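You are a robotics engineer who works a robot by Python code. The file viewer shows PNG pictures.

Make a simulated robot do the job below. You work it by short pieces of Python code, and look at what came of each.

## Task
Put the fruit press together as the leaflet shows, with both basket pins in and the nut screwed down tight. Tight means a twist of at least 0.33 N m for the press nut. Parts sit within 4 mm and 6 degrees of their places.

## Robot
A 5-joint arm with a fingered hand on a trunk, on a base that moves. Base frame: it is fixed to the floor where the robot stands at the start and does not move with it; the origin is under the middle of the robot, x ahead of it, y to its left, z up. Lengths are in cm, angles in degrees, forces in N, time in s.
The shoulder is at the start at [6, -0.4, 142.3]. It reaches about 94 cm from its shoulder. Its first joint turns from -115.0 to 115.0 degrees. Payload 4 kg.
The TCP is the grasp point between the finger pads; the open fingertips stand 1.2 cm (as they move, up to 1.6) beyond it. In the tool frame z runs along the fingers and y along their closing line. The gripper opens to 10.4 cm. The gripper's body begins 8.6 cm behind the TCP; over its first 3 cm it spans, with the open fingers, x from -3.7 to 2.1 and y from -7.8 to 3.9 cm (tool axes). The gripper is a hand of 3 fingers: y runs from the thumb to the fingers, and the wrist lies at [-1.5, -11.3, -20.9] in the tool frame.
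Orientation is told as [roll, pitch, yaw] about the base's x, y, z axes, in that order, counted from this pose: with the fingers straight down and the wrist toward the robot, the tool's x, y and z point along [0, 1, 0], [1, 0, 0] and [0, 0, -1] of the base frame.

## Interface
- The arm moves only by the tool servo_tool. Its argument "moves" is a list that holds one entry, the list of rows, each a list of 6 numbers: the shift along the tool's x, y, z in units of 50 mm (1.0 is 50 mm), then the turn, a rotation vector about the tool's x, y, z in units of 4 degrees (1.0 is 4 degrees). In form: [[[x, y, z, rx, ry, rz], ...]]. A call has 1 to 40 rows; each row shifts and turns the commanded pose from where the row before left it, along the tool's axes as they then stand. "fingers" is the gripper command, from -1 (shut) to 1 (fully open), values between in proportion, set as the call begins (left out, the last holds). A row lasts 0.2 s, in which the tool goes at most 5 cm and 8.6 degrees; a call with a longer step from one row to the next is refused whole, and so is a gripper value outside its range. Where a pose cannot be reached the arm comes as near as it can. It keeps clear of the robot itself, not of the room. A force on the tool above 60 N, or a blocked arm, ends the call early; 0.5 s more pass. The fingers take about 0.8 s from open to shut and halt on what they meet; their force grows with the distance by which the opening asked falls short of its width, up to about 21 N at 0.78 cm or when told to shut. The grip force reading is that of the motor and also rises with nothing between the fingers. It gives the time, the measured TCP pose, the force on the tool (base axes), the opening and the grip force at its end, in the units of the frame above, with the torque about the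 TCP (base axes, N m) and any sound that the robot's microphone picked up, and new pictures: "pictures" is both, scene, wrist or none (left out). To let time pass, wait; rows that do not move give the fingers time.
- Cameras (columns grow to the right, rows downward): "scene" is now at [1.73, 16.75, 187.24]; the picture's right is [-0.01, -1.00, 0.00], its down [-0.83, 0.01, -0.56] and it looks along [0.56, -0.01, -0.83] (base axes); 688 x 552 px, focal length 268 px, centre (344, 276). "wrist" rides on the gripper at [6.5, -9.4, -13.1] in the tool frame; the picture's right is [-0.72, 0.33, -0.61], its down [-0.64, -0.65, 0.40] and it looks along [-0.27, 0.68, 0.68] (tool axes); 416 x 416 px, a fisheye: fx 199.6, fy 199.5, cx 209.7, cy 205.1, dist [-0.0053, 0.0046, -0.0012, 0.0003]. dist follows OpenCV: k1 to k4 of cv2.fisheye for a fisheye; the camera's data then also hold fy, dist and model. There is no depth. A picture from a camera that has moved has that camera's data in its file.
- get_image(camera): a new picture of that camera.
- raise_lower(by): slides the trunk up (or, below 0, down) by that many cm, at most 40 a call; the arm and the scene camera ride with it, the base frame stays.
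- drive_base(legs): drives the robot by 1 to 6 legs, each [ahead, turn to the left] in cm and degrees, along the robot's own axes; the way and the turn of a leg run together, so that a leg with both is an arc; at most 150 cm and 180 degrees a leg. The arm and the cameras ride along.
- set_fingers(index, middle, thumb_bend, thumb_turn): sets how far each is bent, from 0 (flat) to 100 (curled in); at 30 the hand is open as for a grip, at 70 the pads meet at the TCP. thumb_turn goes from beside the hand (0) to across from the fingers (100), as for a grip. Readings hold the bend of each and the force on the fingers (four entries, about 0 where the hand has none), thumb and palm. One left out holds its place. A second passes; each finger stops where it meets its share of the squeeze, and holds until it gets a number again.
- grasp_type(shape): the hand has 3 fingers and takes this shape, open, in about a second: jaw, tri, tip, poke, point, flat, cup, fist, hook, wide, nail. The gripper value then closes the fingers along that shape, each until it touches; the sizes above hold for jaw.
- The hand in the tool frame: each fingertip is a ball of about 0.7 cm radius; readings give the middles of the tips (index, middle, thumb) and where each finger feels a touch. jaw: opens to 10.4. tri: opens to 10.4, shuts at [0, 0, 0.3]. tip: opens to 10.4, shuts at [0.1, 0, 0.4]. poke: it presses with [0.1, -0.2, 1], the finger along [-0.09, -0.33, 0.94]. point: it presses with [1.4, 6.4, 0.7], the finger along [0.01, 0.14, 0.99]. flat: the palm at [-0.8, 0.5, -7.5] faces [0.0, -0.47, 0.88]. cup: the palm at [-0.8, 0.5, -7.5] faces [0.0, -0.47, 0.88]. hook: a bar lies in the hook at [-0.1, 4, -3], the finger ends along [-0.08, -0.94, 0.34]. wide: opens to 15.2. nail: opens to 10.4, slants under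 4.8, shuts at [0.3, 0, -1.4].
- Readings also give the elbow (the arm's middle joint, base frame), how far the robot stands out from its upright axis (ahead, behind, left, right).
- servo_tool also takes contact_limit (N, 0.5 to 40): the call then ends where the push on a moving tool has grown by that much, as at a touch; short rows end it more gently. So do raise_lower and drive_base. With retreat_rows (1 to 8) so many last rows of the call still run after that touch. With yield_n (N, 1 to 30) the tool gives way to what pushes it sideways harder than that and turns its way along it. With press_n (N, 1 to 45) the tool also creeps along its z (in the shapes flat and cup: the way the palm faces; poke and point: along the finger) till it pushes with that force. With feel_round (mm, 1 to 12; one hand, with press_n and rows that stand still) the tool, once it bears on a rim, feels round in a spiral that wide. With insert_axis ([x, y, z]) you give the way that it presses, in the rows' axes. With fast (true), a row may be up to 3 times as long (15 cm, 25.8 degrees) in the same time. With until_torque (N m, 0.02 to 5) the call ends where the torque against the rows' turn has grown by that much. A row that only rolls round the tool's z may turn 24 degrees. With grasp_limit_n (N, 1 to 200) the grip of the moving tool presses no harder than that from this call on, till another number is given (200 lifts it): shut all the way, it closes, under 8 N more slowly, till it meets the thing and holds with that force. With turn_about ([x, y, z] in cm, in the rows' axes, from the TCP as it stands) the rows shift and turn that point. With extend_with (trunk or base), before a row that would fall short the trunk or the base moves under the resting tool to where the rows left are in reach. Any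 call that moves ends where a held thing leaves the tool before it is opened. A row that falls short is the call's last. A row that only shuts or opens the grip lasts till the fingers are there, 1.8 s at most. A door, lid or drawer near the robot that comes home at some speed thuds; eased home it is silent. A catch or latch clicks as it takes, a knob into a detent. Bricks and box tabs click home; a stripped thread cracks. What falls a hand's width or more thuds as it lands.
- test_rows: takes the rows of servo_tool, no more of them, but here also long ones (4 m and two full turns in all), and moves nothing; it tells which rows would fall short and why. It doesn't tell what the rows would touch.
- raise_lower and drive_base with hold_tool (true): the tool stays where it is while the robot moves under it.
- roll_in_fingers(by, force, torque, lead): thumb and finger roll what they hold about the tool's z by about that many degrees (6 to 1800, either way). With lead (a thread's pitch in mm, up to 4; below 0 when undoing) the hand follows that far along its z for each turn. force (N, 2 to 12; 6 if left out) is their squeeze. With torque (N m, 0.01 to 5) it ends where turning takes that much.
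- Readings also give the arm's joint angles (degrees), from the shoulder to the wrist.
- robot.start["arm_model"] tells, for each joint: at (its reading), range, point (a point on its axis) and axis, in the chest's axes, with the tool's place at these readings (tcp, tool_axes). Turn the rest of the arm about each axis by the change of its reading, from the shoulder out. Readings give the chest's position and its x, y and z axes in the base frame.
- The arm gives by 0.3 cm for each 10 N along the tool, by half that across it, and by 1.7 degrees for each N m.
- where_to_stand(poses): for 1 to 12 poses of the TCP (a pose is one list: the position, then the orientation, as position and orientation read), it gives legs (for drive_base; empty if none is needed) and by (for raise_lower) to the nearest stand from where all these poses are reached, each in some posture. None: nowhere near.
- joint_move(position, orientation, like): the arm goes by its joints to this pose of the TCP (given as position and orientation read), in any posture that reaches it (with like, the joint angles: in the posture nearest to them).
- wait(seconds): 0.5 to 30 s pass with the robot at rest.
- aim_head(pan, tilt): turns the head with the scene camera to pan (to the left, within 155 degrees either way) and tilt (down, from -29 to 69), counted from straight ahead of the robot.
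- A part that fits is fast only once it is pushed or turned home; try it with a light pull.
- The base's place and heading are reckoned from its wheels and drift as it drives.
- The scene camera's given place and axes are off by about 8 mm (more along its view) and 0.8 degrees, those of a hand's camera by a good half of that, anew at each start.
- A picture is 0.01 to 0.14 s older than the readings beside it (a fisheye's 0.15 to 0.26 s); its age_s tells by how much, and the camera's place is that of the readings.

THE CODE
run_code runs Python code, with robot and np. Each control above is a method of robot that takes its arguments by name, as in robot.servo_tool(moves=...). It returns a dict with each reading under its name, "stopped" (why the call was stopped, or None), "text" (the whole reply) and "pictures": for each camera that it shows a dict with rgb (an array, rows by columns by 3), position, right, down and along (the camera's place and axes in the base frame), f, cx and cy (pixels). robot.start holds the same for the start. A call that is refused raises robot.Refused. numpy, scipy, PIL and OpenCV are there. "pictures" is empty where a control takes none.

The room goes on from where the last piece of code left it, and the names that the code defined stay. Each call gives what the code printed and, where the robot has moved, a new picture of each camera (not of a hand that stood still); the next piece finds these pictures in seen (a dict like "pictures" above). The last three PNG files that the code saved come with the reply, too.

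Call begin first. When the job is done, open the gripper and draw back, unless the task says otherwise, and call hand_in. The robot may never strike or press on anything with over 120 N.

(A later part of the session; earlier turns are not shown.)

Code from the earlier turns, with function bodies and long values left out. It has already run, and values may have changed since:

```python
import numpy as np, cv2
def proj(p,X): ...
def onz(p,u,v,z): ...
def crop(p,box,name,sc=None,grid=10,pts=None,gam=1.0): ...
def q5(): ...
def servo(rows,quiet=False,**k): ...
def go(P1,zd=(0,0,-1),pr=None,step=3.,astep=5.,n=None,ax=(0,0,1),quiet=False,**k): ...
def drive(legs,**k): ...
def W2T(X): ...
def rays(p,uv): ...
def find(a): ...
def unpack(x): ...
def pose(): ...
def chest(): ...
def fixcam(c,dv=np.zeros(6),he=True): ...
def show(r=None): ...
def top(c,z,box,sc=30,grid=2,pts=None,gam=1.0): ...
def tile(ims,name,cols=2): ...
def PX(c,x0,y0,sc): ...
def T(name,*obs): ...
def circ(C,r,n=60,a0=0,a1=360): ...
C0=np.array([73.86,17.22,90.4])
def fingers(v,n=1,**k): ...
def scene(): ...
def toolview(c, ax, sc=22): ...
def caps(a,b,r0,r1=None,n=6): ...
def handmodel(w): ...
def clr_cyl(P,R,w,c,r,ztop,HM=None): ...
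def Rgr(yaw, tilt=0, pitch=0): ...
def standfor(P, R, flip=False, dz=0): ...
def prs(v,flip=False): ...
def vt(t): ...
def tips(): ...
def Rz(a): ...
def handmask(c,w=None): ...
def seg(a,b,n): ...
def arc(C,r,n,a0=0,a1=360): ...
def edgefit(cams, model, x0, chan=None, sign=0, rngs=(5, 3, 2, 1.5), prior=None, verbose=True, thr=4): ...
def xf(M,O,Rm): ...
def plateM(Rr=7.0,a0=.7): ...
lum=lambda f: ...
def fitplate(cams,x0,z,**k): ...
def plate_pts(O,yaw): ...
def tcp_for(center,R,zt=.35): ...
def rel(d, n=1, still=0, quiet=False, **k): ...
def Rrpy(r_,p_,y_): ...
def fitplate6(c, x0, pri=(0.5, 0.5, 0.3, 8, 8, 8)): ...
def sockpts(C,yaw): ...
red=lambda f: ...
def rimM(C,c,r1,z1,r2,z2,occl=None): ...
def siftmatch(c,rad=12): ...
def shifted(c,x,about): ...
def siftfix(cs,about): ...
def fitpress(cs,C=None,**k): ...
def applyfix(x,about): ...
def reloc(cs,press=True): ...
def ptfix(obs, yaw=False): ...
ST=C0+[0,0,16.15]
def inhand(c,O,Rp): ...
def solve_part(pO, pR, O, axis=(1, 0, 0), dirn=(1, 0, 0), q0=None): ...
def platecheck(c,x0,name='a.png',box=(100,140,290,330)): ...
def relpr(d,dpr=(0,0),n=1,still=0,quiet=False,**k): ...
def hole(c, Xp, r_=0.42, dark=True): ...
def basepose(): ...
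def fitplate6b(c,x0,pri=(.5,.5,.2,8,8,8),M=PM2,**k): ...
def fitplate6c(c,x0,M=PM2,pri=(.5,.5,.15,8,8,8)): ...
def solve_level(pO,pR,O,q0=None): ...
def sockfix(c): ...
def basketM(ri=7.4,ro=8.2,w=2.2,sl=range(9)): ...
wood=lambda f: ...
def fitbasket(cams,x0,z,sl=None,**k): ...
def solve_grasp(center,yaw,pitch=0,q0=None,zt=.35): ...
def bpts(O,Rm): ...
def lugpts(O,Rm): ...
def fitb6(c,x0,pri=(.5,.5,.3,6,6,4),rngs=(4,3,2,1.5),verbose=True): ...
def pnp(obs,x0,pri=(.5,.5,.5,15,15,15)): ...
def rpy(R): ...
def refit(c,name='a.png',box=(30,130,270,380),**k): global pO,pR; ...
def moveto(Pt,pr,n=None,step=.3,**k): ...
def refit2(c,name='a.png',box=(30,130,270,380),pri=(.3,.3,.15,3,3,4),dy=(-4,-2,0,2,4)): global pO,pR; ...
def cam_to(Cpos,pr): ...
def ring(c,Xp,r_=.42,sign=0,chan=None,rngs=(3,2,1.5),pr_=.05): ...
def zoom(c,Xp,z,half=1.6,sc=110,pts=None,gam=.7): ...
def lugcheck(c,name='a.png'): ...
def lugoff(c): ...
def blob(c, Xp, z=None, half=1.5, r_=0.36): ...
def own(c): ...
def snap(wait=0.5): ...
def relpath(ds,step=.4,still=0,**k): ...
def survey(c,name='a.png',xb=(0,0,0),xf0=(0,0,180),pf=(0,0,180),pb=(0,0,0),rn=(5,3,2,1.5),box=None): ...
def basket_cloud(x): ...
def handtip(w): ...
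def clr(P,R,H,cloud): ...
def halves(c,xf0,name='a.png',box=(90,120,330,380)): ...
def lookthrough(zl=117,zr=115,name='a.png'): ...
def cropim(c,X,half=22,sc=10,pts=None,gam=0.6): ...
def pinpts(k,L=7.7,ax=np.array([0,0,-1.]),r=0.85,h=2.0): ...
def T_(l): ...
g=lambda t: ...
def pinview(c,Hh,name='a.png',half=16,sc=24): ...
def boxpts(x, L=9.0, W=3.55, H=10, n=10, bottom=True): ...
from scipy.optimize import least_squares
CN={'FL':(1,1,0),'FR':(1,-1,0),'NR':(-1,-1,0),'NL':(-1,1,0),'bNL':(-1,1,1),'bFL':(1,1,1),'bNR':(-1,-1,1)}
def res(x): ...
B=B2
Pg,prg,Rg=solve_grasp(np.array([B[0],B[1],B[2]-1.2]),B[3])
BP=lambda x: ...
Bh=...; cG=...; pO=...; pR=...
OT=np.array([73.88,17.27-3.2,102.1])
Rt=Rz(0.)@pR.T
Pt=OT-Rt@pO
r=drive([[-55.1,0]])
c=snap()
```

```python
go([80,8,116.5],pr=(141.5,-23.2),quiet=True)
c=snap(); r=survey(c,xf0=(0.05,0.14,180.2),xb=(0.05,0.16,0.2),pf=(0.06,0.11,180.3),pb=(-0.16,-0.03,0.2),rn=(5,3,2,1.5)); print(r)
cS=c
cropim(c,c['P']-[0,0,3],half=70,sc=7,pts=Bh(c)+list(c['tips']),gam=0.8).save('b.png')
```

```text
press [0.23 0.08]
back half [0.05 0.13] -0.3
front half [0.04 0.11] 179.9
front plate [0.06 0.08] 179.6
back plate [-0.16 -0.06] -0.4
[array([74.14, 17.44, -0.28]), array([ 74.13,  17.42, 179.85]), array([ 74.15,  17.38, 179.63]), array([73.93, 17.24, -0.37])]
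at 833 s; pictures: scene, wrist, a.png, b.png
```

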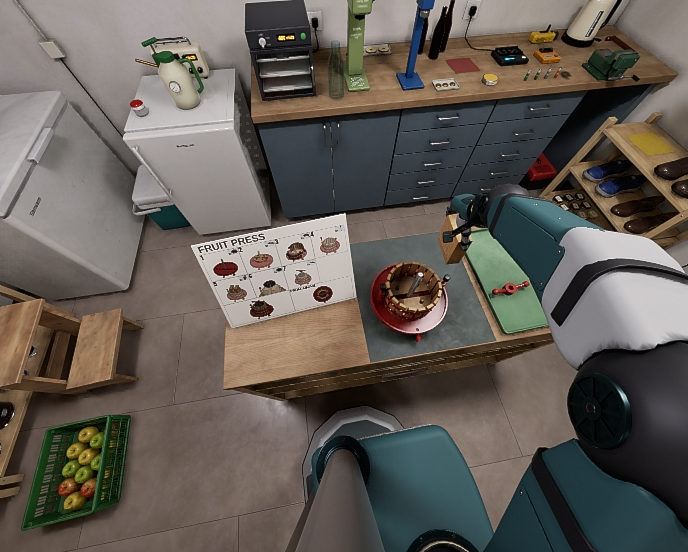

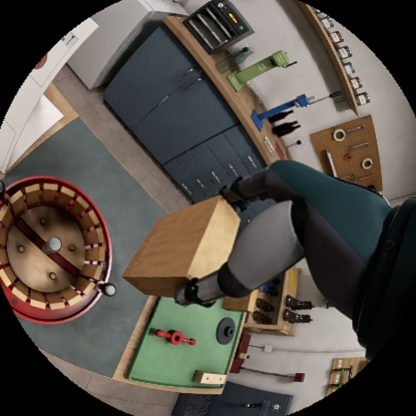

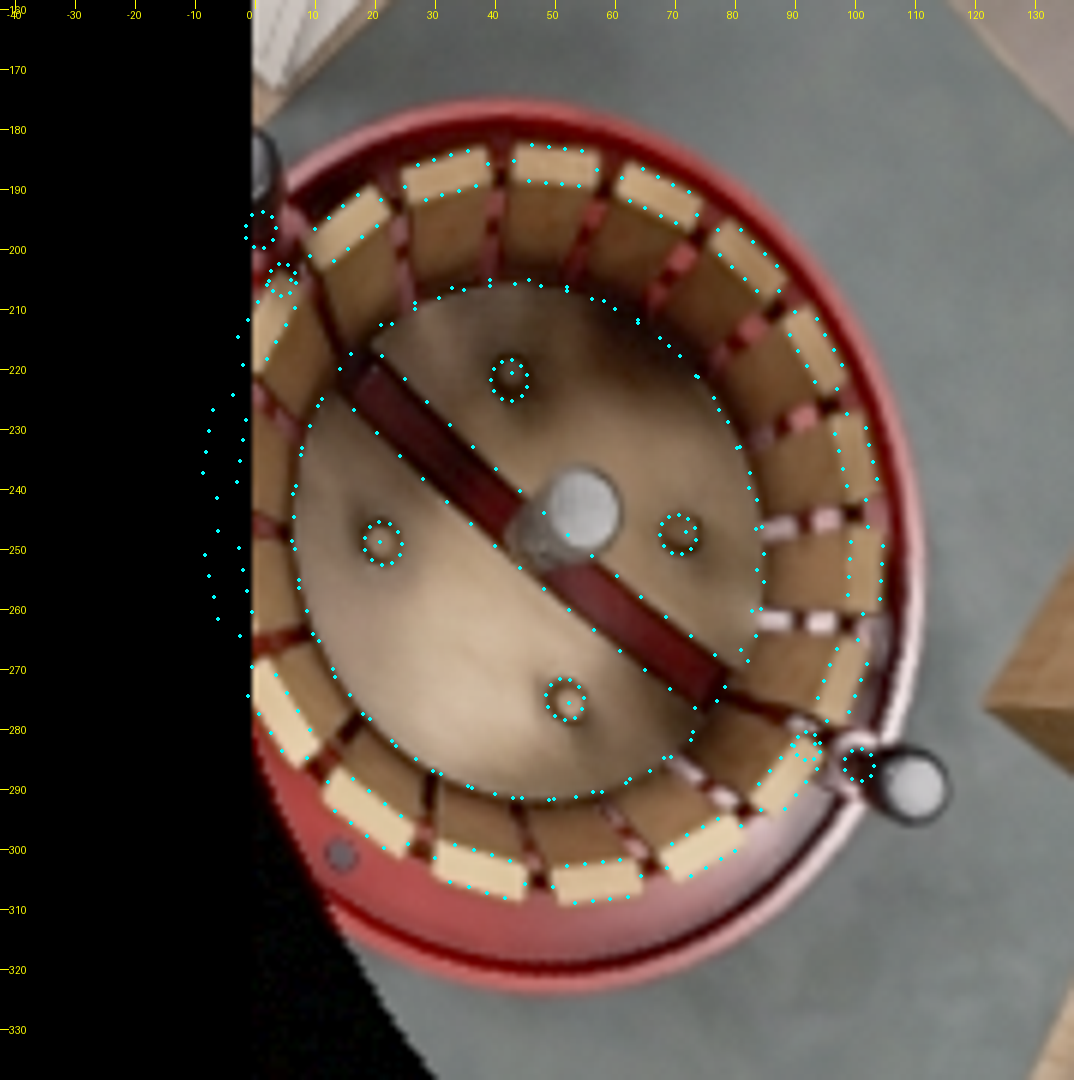

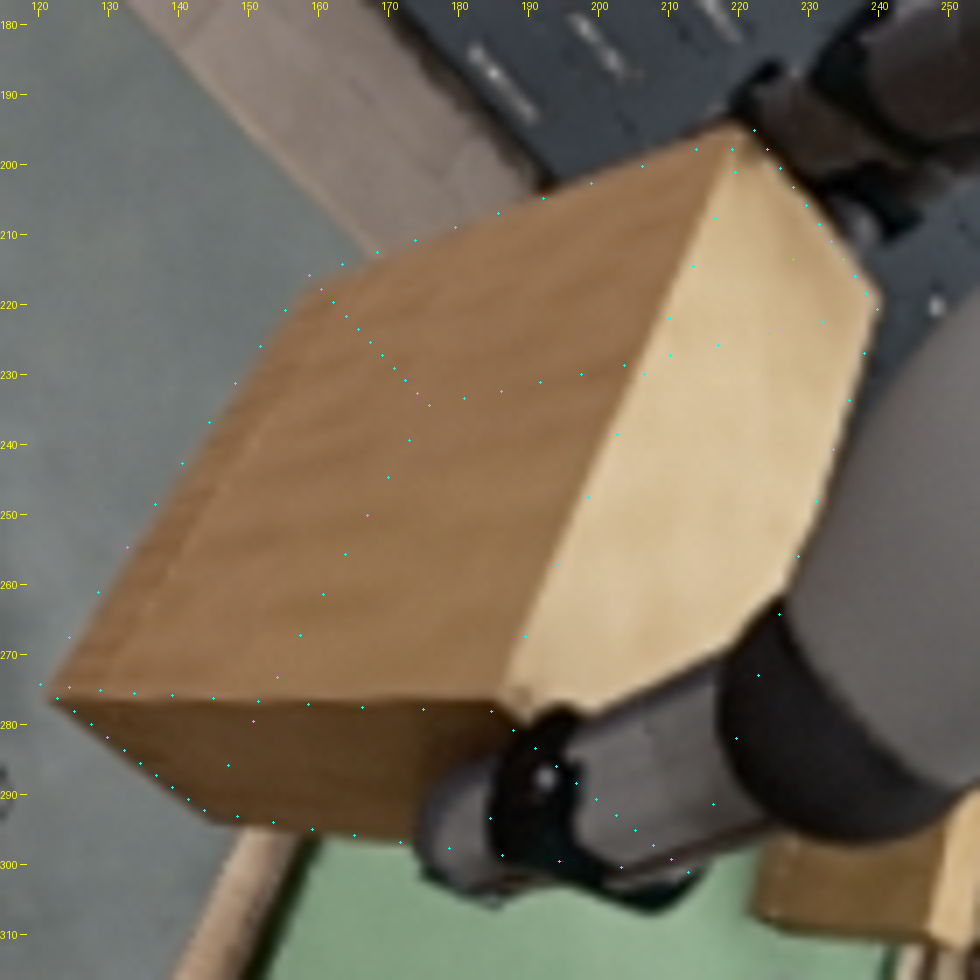

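```python
from scipy.ndimage import map_coordinates, gaussian_filter
from scipy.spatial.transform import Rotation as Rot
def efit(c,segs_fn,x0,sig,rngs=(3,2,1.5),verbose=True):
    # segs_fn(x)-> (pts Nx3, tangents Nx3)
    img=c['rgb'].astype(float); img=255*(img/255)**0.8
    x=np.array(x0,float); x0=np.array(x0,float); sig=np.array(sig,float)
    for rg in rngs:
        Pp,Tt=segs_fn(x)
        uv=np.array([proj(c,p) for p in Pp]); uv2=np.array([proj(c,p+0.05*t) for p,t in zip(Pp,Tt)])
        t=uv2-uv; t/=np.linalg.norm(t,axis=1)[:,None]; nrm=np.c_[-t[:,1],t[:,0]]
        ss=np.arange(-rg-0.75,rg+0.76,0.25)
        tg=[];ok=[]
        for p,n_,t_ in zip(uv,nrm,t):
            pr_=0
            for o in (-1,0,1):
                xy=p+o*t_+ss[:,None]*n_
                pr_=pr_+np.stack([map_coordinates(img[...,k],[xy[:,1],xy[:,0]],order=1,mode='nearest') for k in range(3)],1)/3
            g=np.linalg.norm(pr_[6:]-pr_[:-6],axis=1); sc=ss[3:-3]
            i=int(np.argmax(g))
            if g[i]<10 or i==0 or i==len(g)-1: tg.append(p);ok.append(0);continue
            w=np.clip(g-0.7*g[i],0,None)*(np.abs(sc-sc[i])<1.3)
            tg.append(p+n_*(w@sc/w.sum())); ok.append(1)
        tg=np.array(tg);ok=np.array(ok,bool)
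        def f(x):
            Pp,_=segs_fn(x); uv=np.array([proj(c,p) for p in Pp[ok]])
            return np.r_[((uv-tg[ok])*nrm[ok]).sum(1),(x-x0)/sig]
        s=least_squares(f,x,loss='soft_l1',f_scale=0.5); x=s.x
    if verbose: print('efit',np.round(x,2),'n',ok.sum(),'/',len(ok),'rms',np.sqrt(np.mean(s.fun[:ok.sum()]**2)).round(2))
    return x
def boxsegs(L=9.0,W=3.57,H=9.9):
    C=lambda k: np.array([CN[k][0]*L/2,CN[k][1]*W/2,-CN[k][2]*H])
    E=[('FL','FR',.15,.9,5),('FR','NR',.05,.55,6),('FL','NL',.1,.95,10),('FL','bFL',.2,.95,10),('NL','bNL',.15,.92,10),('NR','bNR',.4,.95,6),('bFL','bNL',.05,.95,12),('bNL','bNR',.15,.9,6)]
    P_=[];T=[]
    for a,b,t0,t1,n in E:
        for t in np.linspace(t0,t1,n): P_.append(C(a)+(C(b)-C(a))*t); T.append((C(b)-C(a))/np.linalg.norm(C(b)-C(a)))
    return np.array(P_),np.array(T)
BS=boxsegs()
def fitblock(c,pO,pR):
    def mk(x):
        R_=pR@Rot.from_rotvec(np.radians(x[3:])).as_matrix(); O_=pO+pR@x[:3]; return O_,R_
    def sf(x):
        O_,R_=mk(x); Rw=c['R']@R_
        return c['P']+c['R']@O_+BS[0]@Rw.T, BS[1]@Rw.T
    x=efit(c,sf,np.zeros(6),[0.1,0.15,0.15,3,3,3]); return mk(x)
pO0,pR0=pO.copy(),pR.copy()
fitblock(cG,pO0,pR0)
pO,pR=fitblock(cS,pO0,pR0)
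cropim(cS,cS['P']-[0,0,3],half=70,sc=7,pts=Bh(cS),gam=0.8).save('b.png')
# pegs
def pegs(r):
    out={}
    for nm,x in (('f',r[2]),('b',r[3])):
        for s_ in (1,-1):
            p=np.array([x[0],x[1],93.8])+Rz(x[2])@np.array([3.0,3.2*s_,0]); out[nm+('L' if p[1]>x[1] else 'R')]=p
    return out
PG=pegs(r); print(PG)
```

```text
efit [ 0.02  0.2   0.2  -0.63 -0.26 -0.27] n 46 / 65 rms 0.48
efit [ 0.04  0.2   0.13 -1.73  1.23 -0.11] n 64 / 65 rms 0.24
{'fR': array([71.13, 14.2 , 93.8 ]), 'fL': array([71.17, 20.6 , 93.8 ]), 'bL': array([76.95, 20.42, 93.8 ]), 'bR': array([76.91, 14.02, 93.8 ])}
at 833 s; pictures: b.png
```

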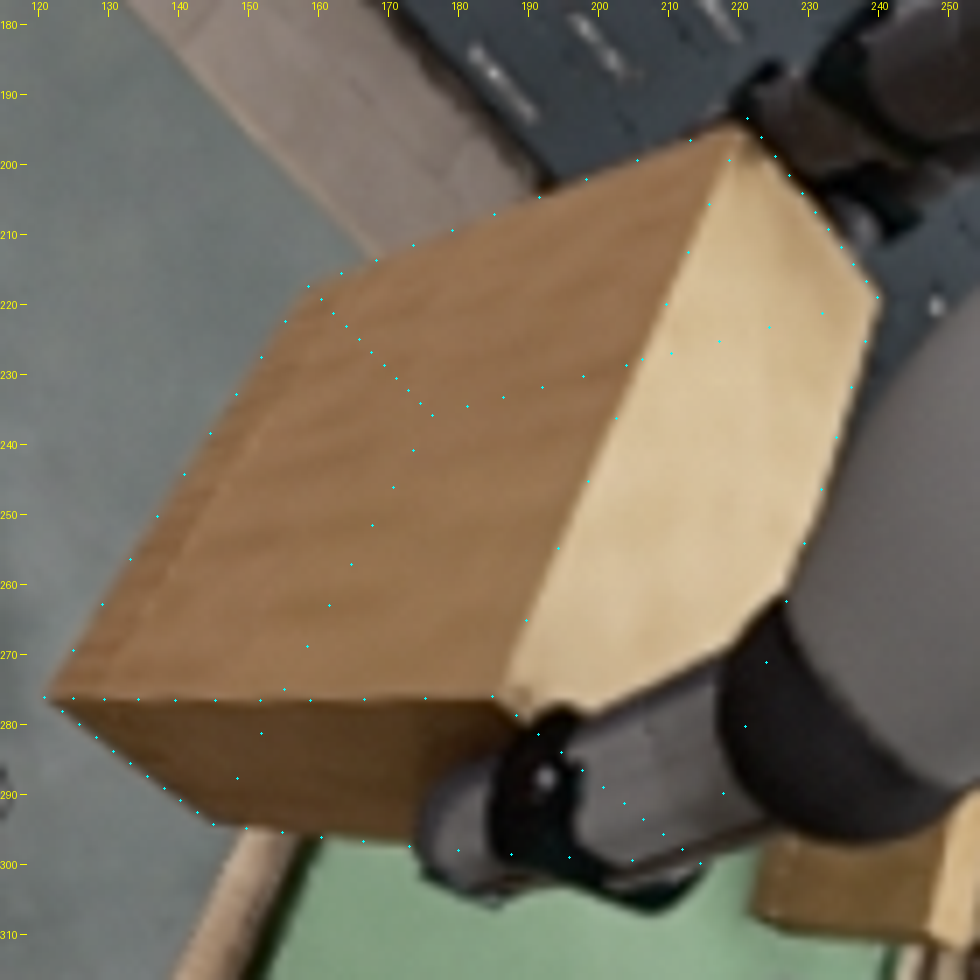

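```python
mid=(PG['fR']+PG['bR'])/2
OT=np.array([mid[0],mid[1],102.1])
out=solve_level(pO,pR,OT); print(out)
Rt=Rz(-1.)@pR.T; Pt=OT-Rt@pO; print(standfor(Pt,Rt))
print(np.array(handmodel(9.0)[0]).shape if isinstance(handmodel(9.0),tuple) else np.array(handmodel(9.0)).shape)
```

```text
q [-70.24  40.49 110.53 -11.57 -20.08] P [ 73.93  14.16 101.12] part rpy [ 0.    0.   -3.16] res 0.0
(array([ 73.93,  14.16, 101.12]), (np.float64(139.44509390488676), np.float64(-20.07590177208819)), array([[ 0.06,  1.  ,  0.02],
       [ 0.97, -0.06, -0.22],
       [-0.22,  0.03, -0.97]]))
(array([-72.4 ,  39.79, 112.09, -12.43, -20.08,   2.29]), np.float64(0.0))
(112, 4)
at 833 s; pictures: none, as the robot has not moved
```

```python
drive([[2.1,0]])
go([79.5,8.5,116.5],pr=(139.5,-20.1),quiet=True)
c=snap()
r=survey(c,xf0=(0.05,0.14,180.2),xb=(0.05,0.16,0.2),pf=(0.06,0.11,180.3),pb=(-0.16,-0.03,0.2),rn=(4,3,2,1.5)); PG=pegs(r); print(PG)
pO,pR=fitblock(c,pO,pR)
mid=(PG['fR']+PG['bR'])/2
OT=np.array([mid[0],mid[1],102.1])
Pt,prt,Rt=solve_level(pO,pR,OT)
print('spindle clearance',clr_cyl(Pt,Rt,9.0,np.array([74.05,17.35]),0.7,106.55), clr_cyl(Pt,Rt,10.4,np.array([74.05,17.35]),0.7,106.55))
print('pin clearance',clr_cyl(Pt,Rt,9.0,np.array([74.1,7.95]),0.85,101.9))
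```

```text
t 834.5 P [ 80.16   5.84 116.14] o [-14.    0.9  -4. ] F [-0.2 -0.6 -2.1] M [ 0.02 -0.01 -0.01] w 8.98 gf 21.0 ff [14.0, 10.3, 0.1, 0.1, 24.8, 0.0] q [-67.1  34.3  88.6  18.7 -23. ] stop None
   | touch: [[0.93, 4.62, -1.18], [-0.84, 4.56, 0.42], [-0.01, -4.45, -0.73]]
base [7.38, 39.81, -69.8] out [33.9, 28.6, 67.9, 32.6]
press [0.36 0.12]
back half [-0.01  0.12] -0.2
front half [0.06 0.1 ] 179.9
front plate [0.07 0.06] 179.7
back plate [-0.17 -0.06] -0.2
{'fR': array([71.27, 14.21, 93.8 ]), 'fL': array([71.3 , 20.61, 93.8 ]), 'bL': array([77.05, 20.47, 93.8 ]), 'bR': array([77.03, 14.07, 93.8 ])}
efit [-0.03 -0.    0.   -0.16  0.2  -0.08] n 64 / 65 rms 0.26
q [-72.31  40.   111.85 -12.56 -19.77] P [ 74.1   14.19 101.12] part rpy [-0.   -0.   -1.39] res 0.0
spindle clearance (np.float64(1.01), [0.9, 1.4, -8.1]) (np.float64(1.01), [0.9, 1.4, -8.1])
pin clearance (np.float64(5.77), [-0.9, 5.2, 0.4])
at 836 s; pictures: scene, wrist, a.png
```

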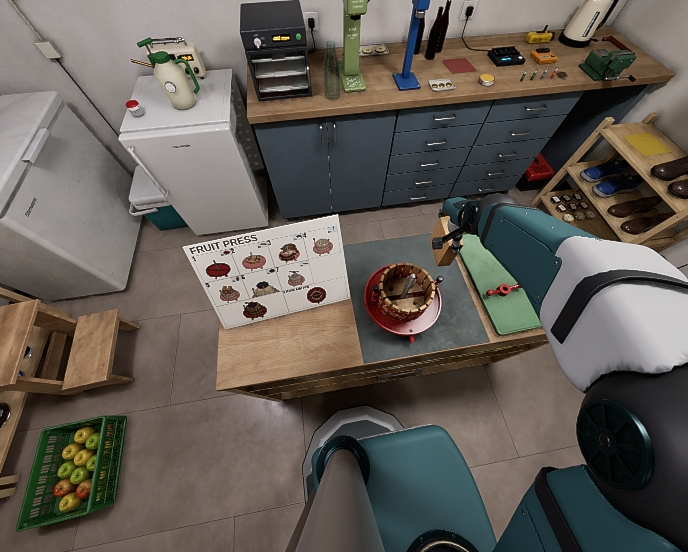

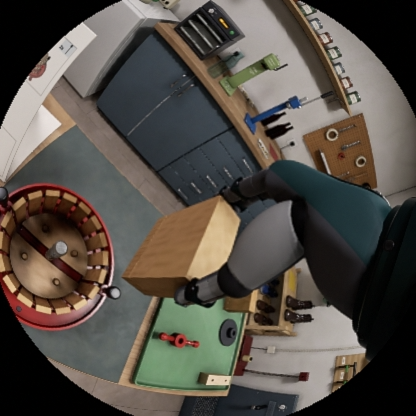

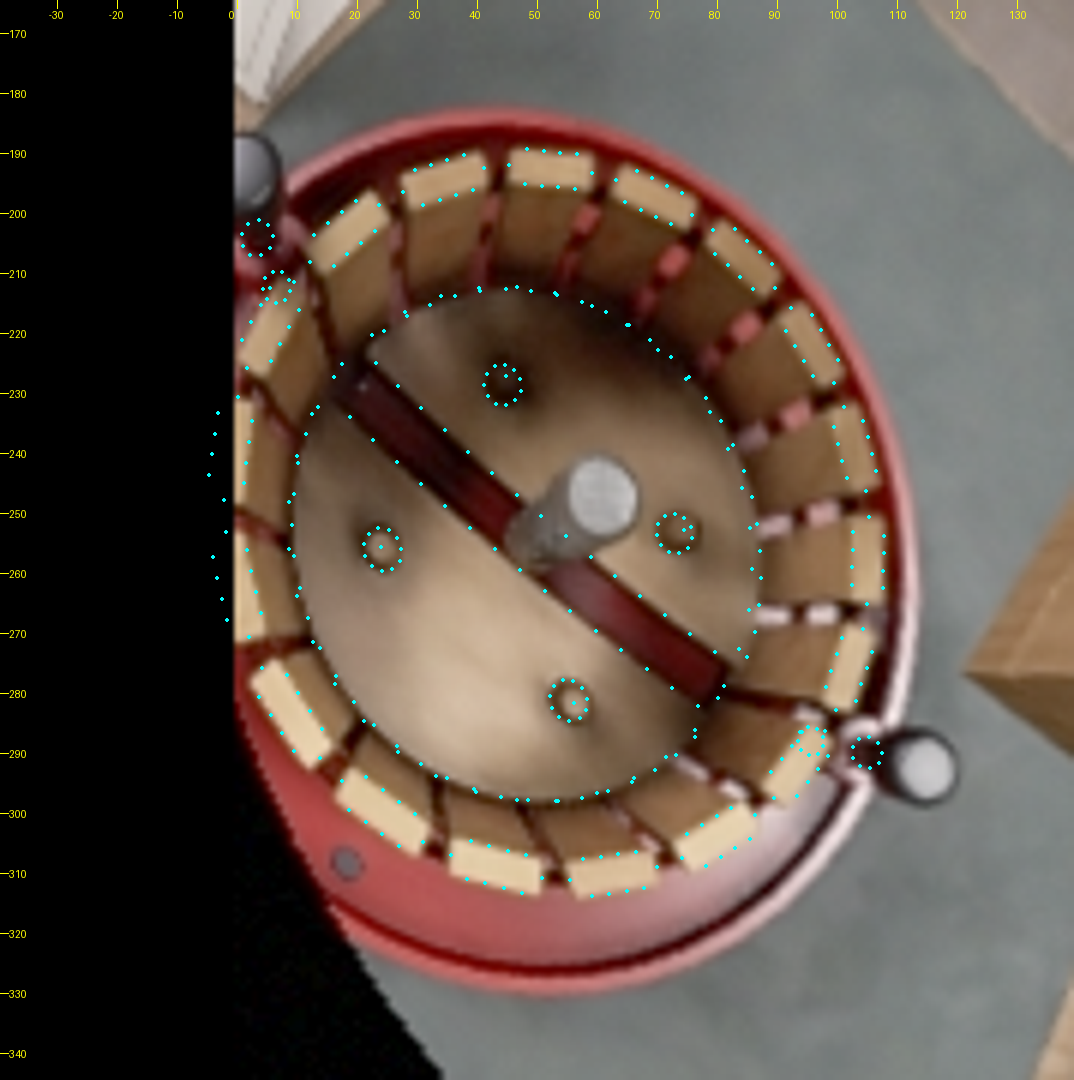

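```python
go(Pt+[0,-0.3,15.2],pr=prt,quiet=True)
go(Pt+[0,0,8.6],pr=prt,step=1.2,contact_limit=3)
c=snap()
pO,pR=fitblock(c,pO,pR)
def blockpose(c):
    O=c['P']+c['R']@pO; R_=c['R']@pR; return O,R_,O+R_@np.array([0,0,-9.9])
O,R_,Ob=blockpose(c); print(O,rpy(R_),Ob)
PC=np.array([74.22,17.34,90.4])
def presspts(PC,PG):
    pts=list(circ(PC+[0,0,9.5]+np.array([0.03,0.11,0]),7.2,48))+list(circ(PC+[0,0,16.15],0.6,12))
    for k in PG: pts+=list(circ(PG[k]-[0,0,0.25],0.6,10))
    return pts
cropim(c,np.array([74,15,98]),half=75,sc=7,pts=Bh(c)+presspts(PC,PG),gam=0.7).save('a.png')
```

```text
t 839.9 P [ 74.3   14.34 109.99] o [-12.7  -1.9  -1.3] F [ 0.1 -0.4 -1.8] M [ 0.03 -0.03  0.02] w 8.98 gf 21.2 ff [13.5, 10.5, 0.1, 0.0, 24.5, 0.0] q [-72.4  28.6 112.2  -1.5 -19.6] stop None
   | touch: [[0.89, 4.6, -1.23], [-0.83, 4.55, 0.36], [0.0, -4.48, -0.58]]
efit [-0.01 -0.    0.   -0.11 -0.03 -0.12] n 58 / 65 rms 0.3
[ 74.33  14.13 110.89] [-0.03  0.05 -1.45] [ 74.32  14.13 100.99]
at 840 s; pictures: scene, wrist, a.png
```

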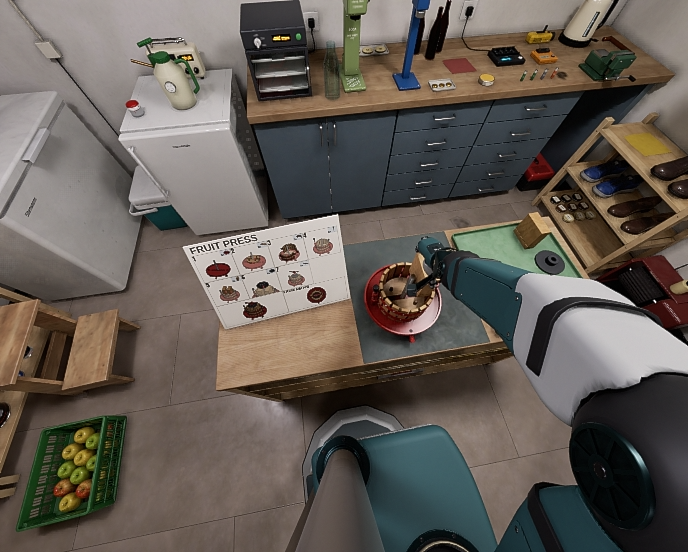

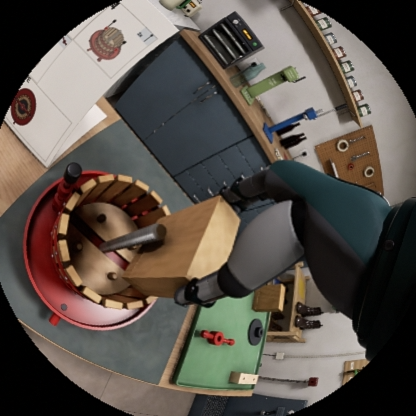

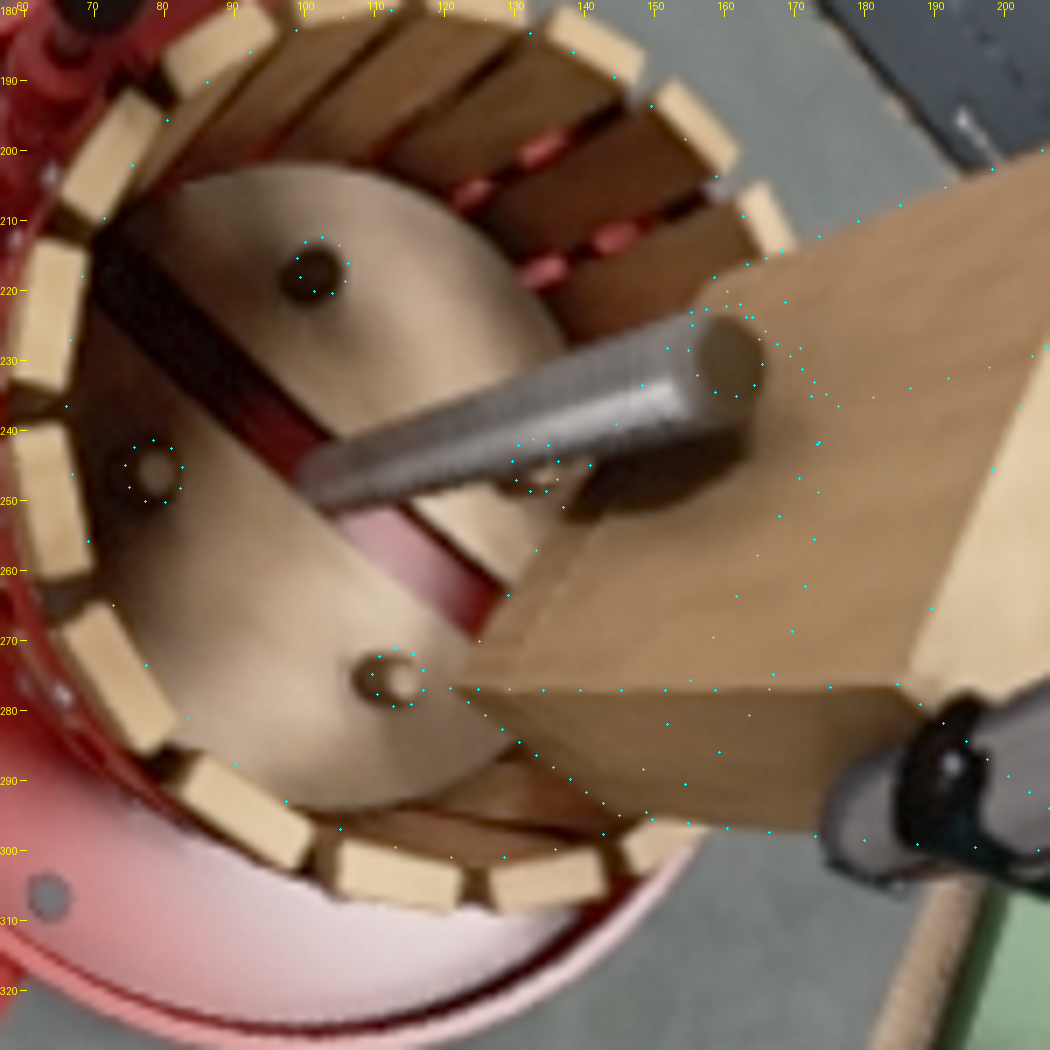

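```python
print(onz(c,114.0,275.8,93.8),PG['fR']); print(onz(c,78.8,245.7,93.8),PG['fL']); print(onz(c,160.2,229.5,106.55),PC)
r2=survey(c,xf0=(0.05,0.14,180.2),xb=(0.05,0.16,0.2),pf=(0.06,0.11,180.3),pb=(-0.16,-0.03,0.2),rn=(3,2,1.5)); print(pegs(r2))
```

```text
[71.21 14.19 93.8 ] [71.27 14.21 93.8 ]
[71.3  20.63 93.8 ] [71.3  20.61 93.8 ]
[ 74.15  17.3  106.55] [74.22 17.34 90.4 ]
press [-0.1  0.5]
back half [ 0.5  -0.31] -0.1
front half [ 0.44 -0.36] 179.7
front plate [ 0.47 -0.37] 179.9
back plate [ 0.28 -0.51] -0.4
{'fR': array([71.23, 14.16, 93.8 ]), 'fL': array([71.25, 20.56, 93.8 ]), 'bL': array([77.07, 20.39, 93.8 ]), 'bR': array([77.02, 13.99, 93.8 ])}
at 840 s; pictures: a.png
```

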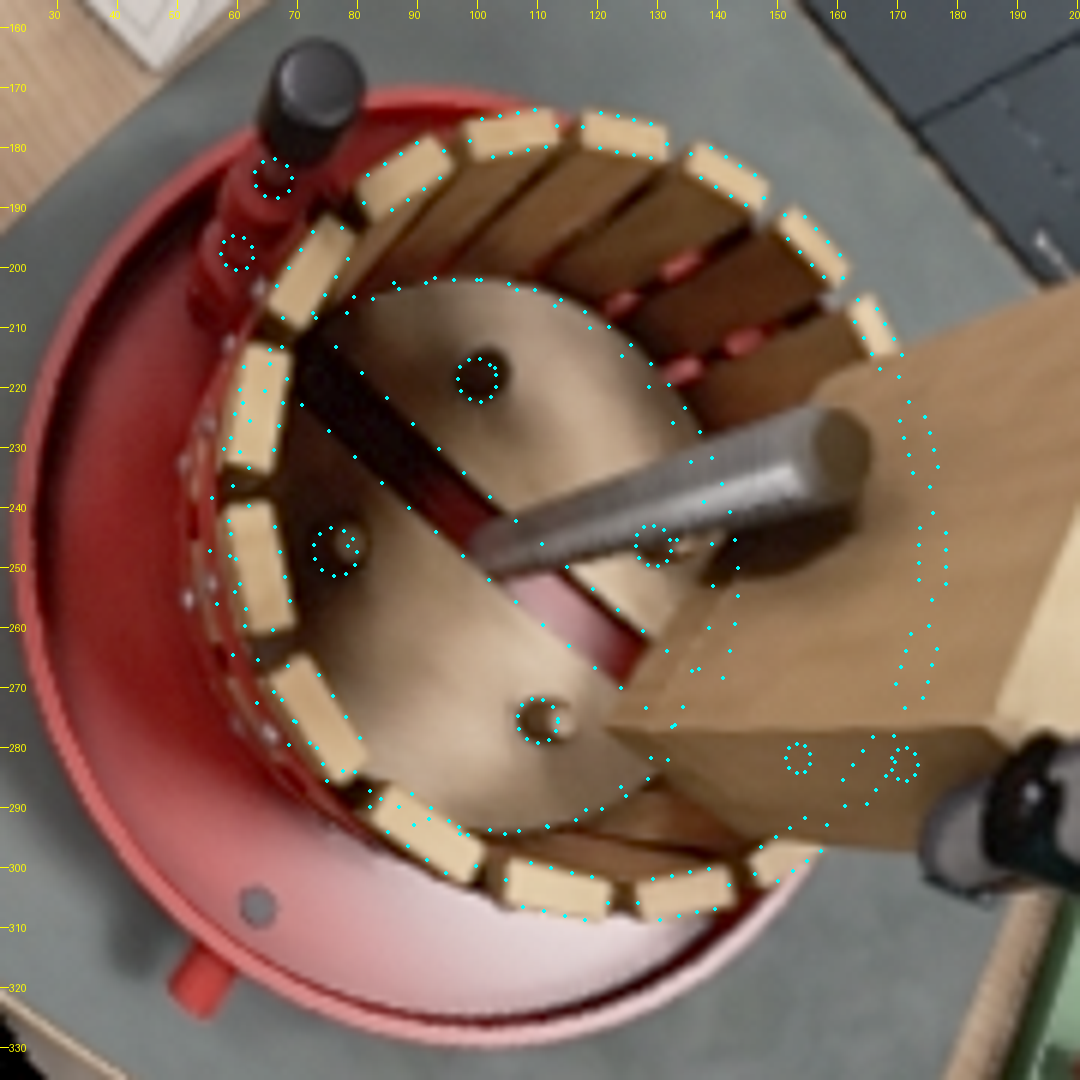

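```python
rel([-0.2,-0.03,-0.3],n=2,quiet=True)
r=rel([0,0,-6.3],n=14,contact_limit=3)
c=snap()
pO,pR=fitblock(c,pO,pR)
O,R_,Ob=blockpose(c); print(O,rpy(R_),Ob)
r2=survey(c,xf0=(0.44,-0.36,180.),xb=(0.5,-0.31,0.),pf=(0.47,-0.37,180),pb=(0.28,-0.51,0.),rn=(5,3,2,1.5),name='b.png'); print(pegs(r2))
cropim(c,np.array([74,15,96]),half=75,sc=7,pts=Bh(c)+presspts(PC,PG),gam=0.7).save('a.png')
```

```text
t 845.2 P [ 74.19  14.4  103.23] o [-12.6  -1.9  -1.3] F [-0.9  0.1 -2.7] M [ 0.01 -0.01  0.02] w 8.98 gf 21.5 ff [8.3, 12.6, 0.0, 0.0, 21.1, 0.0] q [-72.5  37.  112.4 -10.  -19.6] stop None
   | touch: [[0.97, 4.62, -1.17], [-0.9, 4.53, 0.35], [0.01, -4.36, -0.46]]
efit [ 0.04  0.03  0.02  0.02 -0.43 -0.09] n 51 / 65 rms 0.38
[ 74.25  14.32 104.18] [ 0.01 -0.44 -1.62] [74.33 14.32 94.28]
press [0.09 0.59]
back half [ 0.24 -0.33] -0.1
front half [ 0.26 -0.34] 179.7
front plate [ 0.28 -0.48] 179.9
back plate [ 0.07 -0.5 ] -0.4
{'fR': array([71.23, 14.14, 93.8 ]), 'fL': array([71.24, 20.54, 93.8 ]), 'bL': array([77.05, 20.49, 93.8 ]), 'bR': array([77.01, 14.09, 93.8 ])}
at 846 s; pictures: scene, wrist, b.png, a.png
```

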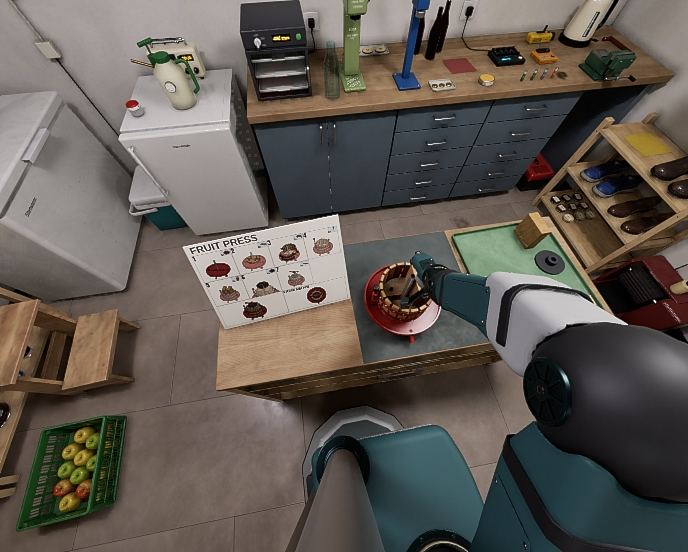

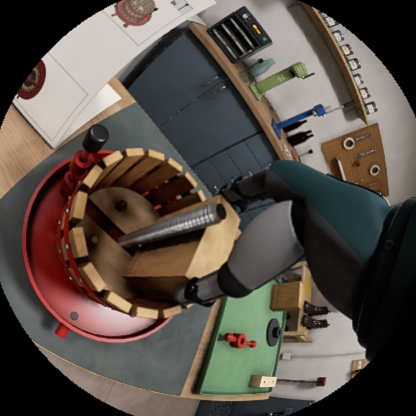

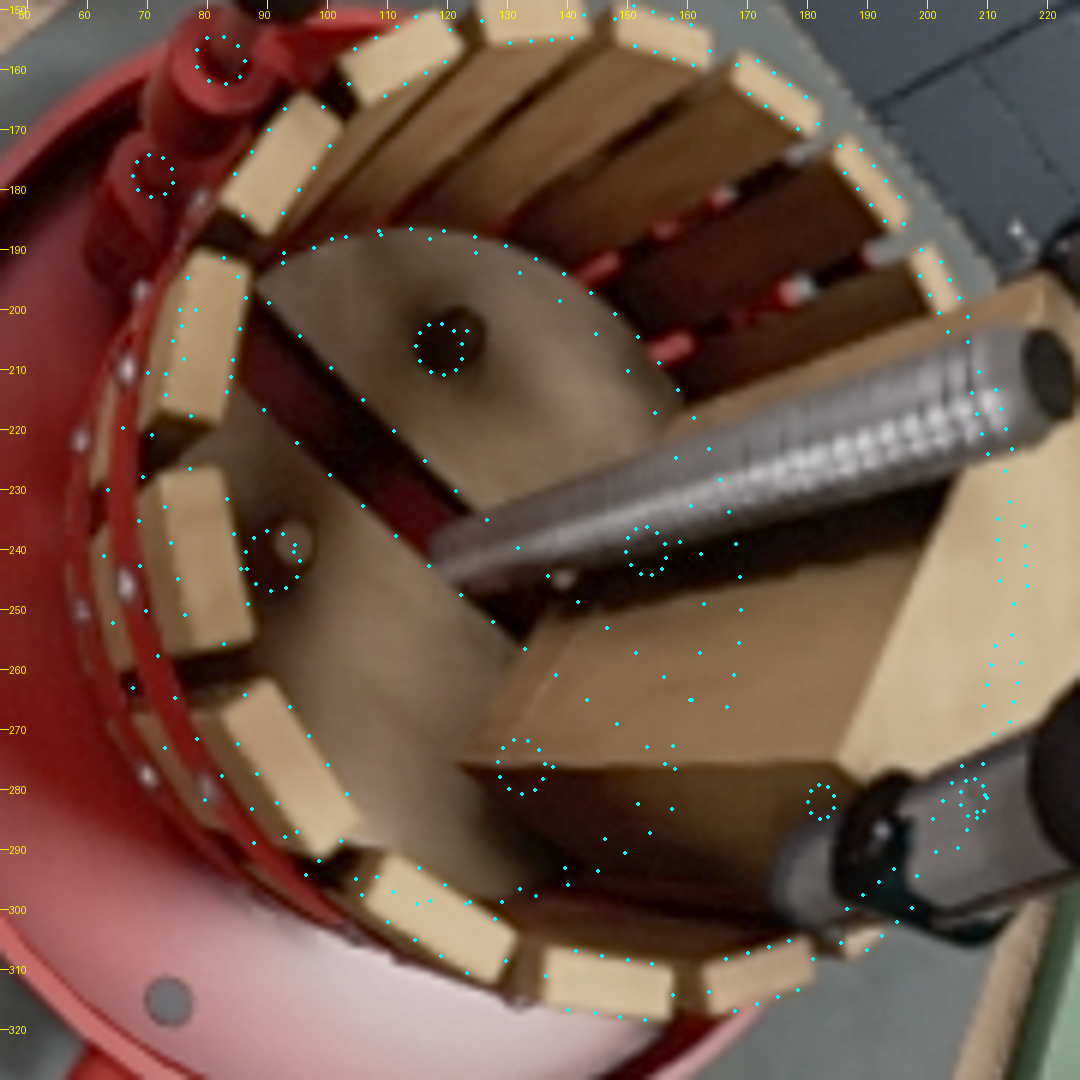

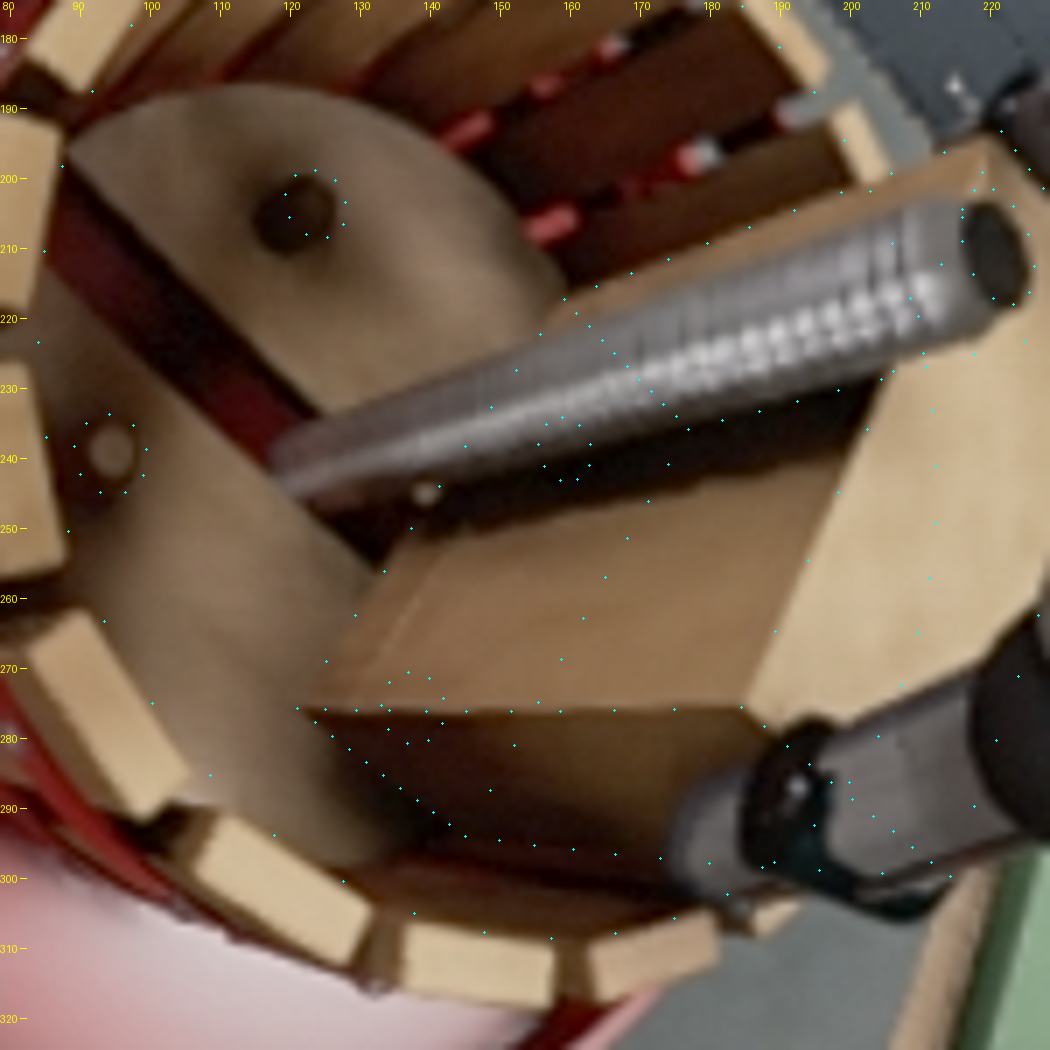

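```python
rel([-0.19,-0.16,0],n=2,still=1,quiet=True)
c=snap(); pO,pR=fitblock(c,pO,pR); O,R_,Ob=blockpose(c); print(O,rpy(R_),Ob)
print(onz(c,*proj(c,PG['fL']),93.8))
r=rel([0,0,-2.5],n=14,contact_limit=3.5)
c=snap(); pO,pR=fitblock(c,pO,pR); O,R_,Ob=blockpose(c); print(O,rpy(R_),Ob)
cropim(c,np.array([74,15,96]),half=75,sc=7,pts=Bh(c)+presspts(PC,PG),gam=0.7).save('a.png')
```

```text
efit [ 0.    0.02  0.02 -0.24  0.39  0.06] n 53 / 65 rms 0.39
[ 74.02  14.3  104.2 ] [-0.27  0.01 -1.66] [74.02 14.25 94.3 ]
[71.3  20.61 93.8 ]
t 850.5 P [ 73.93  14.29 101.19] o [-12.6  -1.9  -1.3] F [-0.3 -0.3 -1.1] M [ 0.01  0.01 -0.02] w 8.99 gf 21.1 ff [8.1, 12.9, 0.1, 0.0, 21.4, 0.0] q [-72.3  39.5 112.4 -12.6 -19.7] stop stopped in row 14: the force on the tool changed by as much as was asked; the commanded pose now lies on the row's line, as far along as the tool got
   | touch: [[1.05, 4.58, -1.27], [-0.86, 4.6, 0.4], [-0.02, -4.36, -0.47]]
   | stopped in row 14: the force on the tool changed by as much as was asked; the commanded pose now lies on the row's line, as far along as the tool got
efit [ 0.02 -0.    0.   -0.16 -0.02 -0.03] n 52 / 65 rms 0.4
[ 74.    14.13 102.22] [-0.54  0.04 -1.57] [73.99 14.04 92.32]
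at 851 s; pictures: scene, wrist, a.png
```

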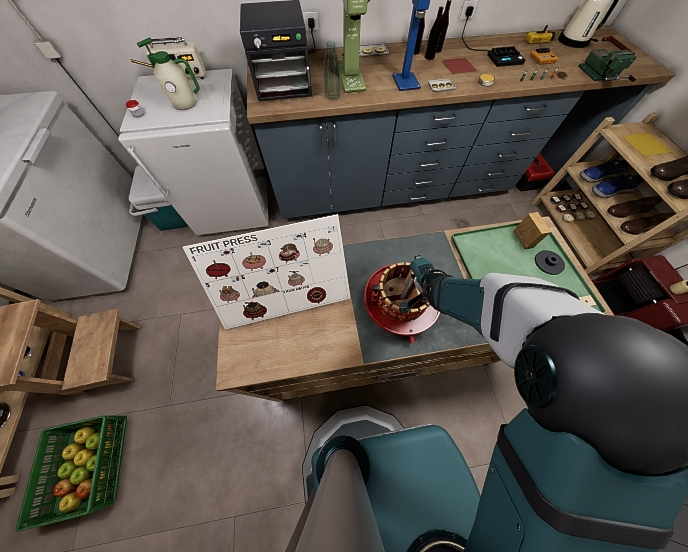

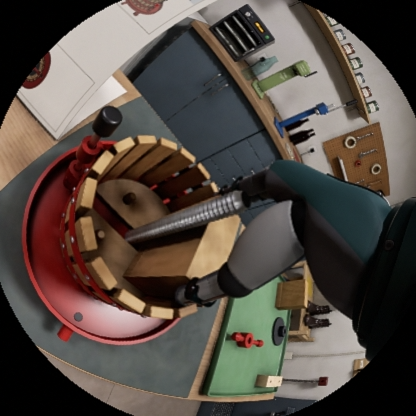

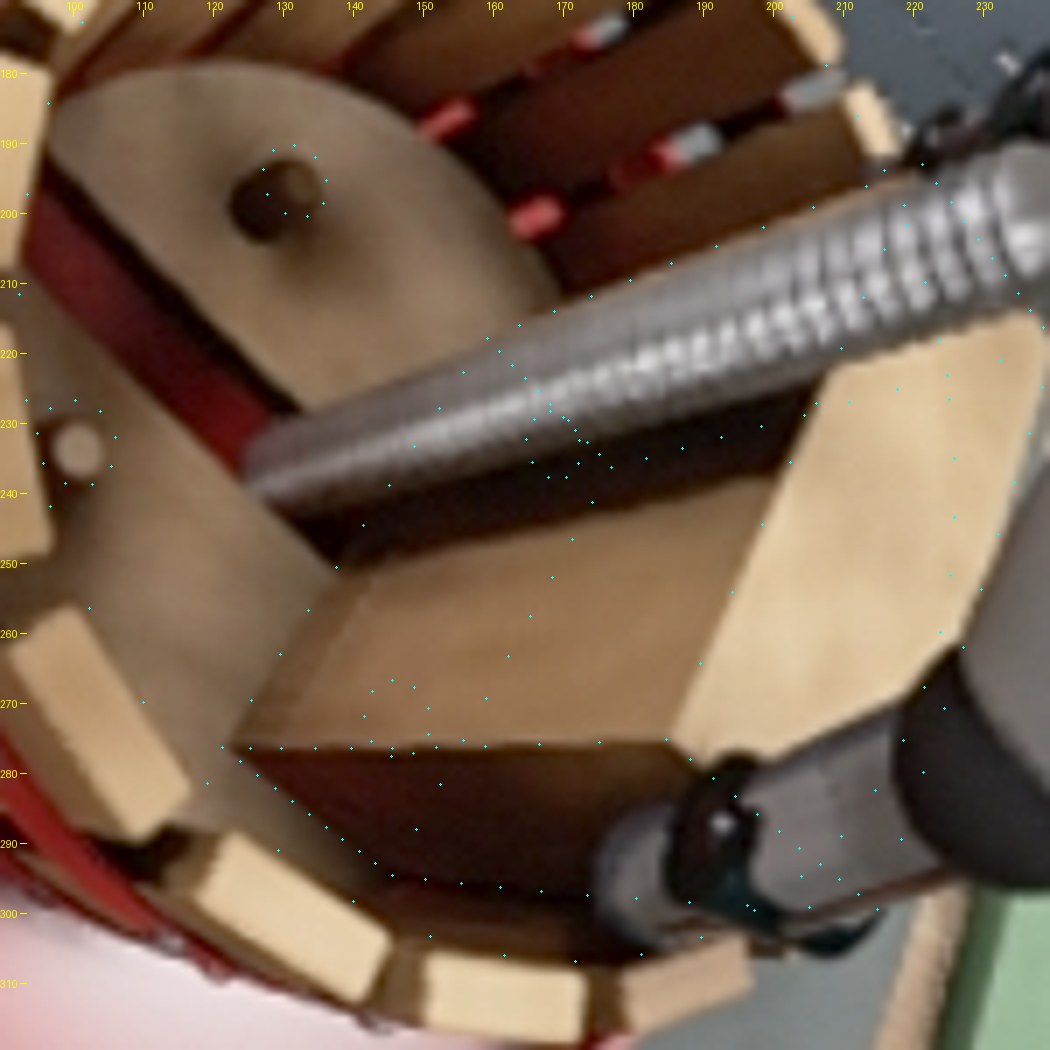

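```python
r=rel([0,0,-0.6],n=8,contact_limit=6)
print(pose()[0])
r=servo([[0]*6]*3,fingers=1.0)
r=rel([0.1,0,2.0],n=8,contact_limit=3)
r=rel([0,0,6.0],n=4,quiet=True)
go([81,10,116],pr=(143,0),quiet=True)
go([82,10.5,113],pr=(150,0),quiet=True)
c=snap()
r=survey(c,xf0=(0.05,0.14,180.2),xb=(0.05,0.16,0.2),pf=(0.06,0.11,180.3),pb=(-0.16,-0.03,0.2),rn=(4,3,2,1.5)); PG=pegs(r); print(PG)
```

```text
t 852.4 P [ 73.87  14.21 101.24] o [-12.7  -1.9  -1.4] F [ 0.7 -0.4 -0.6] M [0.   0.   0.02] w 8.98 gf 20.7 ff [8.2, 12.6, 0.0, 0.0, 21.1, 0.0] q [-72.3  39.5 112.4 -12.5 -19.7] stop stopped in row 4: the force on the tool changed by as much as was asked; the commanded pose now lies on the row's line, as far along as the tool got
   | touch: [[0.93, 4.7, -1.22], [-0.82, 4.57, 0.41], [0.01, -4.45, -0.52]]
   | stopped in row 4: the force on the tool changed by as much as was asked; the commanded pose now lies on the row's line, as far along as the tool got
[ 73.87  14.21 101.24]
t 858.0 P [ 73.78  14.22 101.19] o [-12.8  -2.   -1.4] F [-1.  -0.1 -0.7] M [0.   0.01 0.02] w 9.54 gf 0.1 ff [0.1, 0.0, 0.1, 0.0, 0.0, 0.0] q [-72.2  39.5 112.5 -12.7 -19.8] stop None
   | mean force: [0.03, 0.0, -0.02]
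t 860.4 P [ 74.01  14.3  103.11] o [-12.7  -1.9  -1.4] F [ 0.4 -0.   0.4] M [ 0.01  0.03 -0.02] w 9.54 gf 0.0 ff [0.0, 0.0, 0.0, 0.1, 0.0, 0.0] q [-72.3  36.9 112.7 -10.3 -19.8] stop None
press [0.4  0.16]
back half [0.03 0.16] -0.3
front half [0.03 0.13] 179.8
front plate [-0.08  0.01] 179.2
back plate [-0.14 -0.02] -0.5
{'fR': array([71.13, 14.23, 93.8 ]), 'fL': array([71.23, 20.63, 93.8 ]), 'bL': array([77.14, 20.54, 93.8 ]), 'bR': array([77.09, 14.14, 93.8 ])}
at 867 s; pictures: scene, wrist, a.png
```

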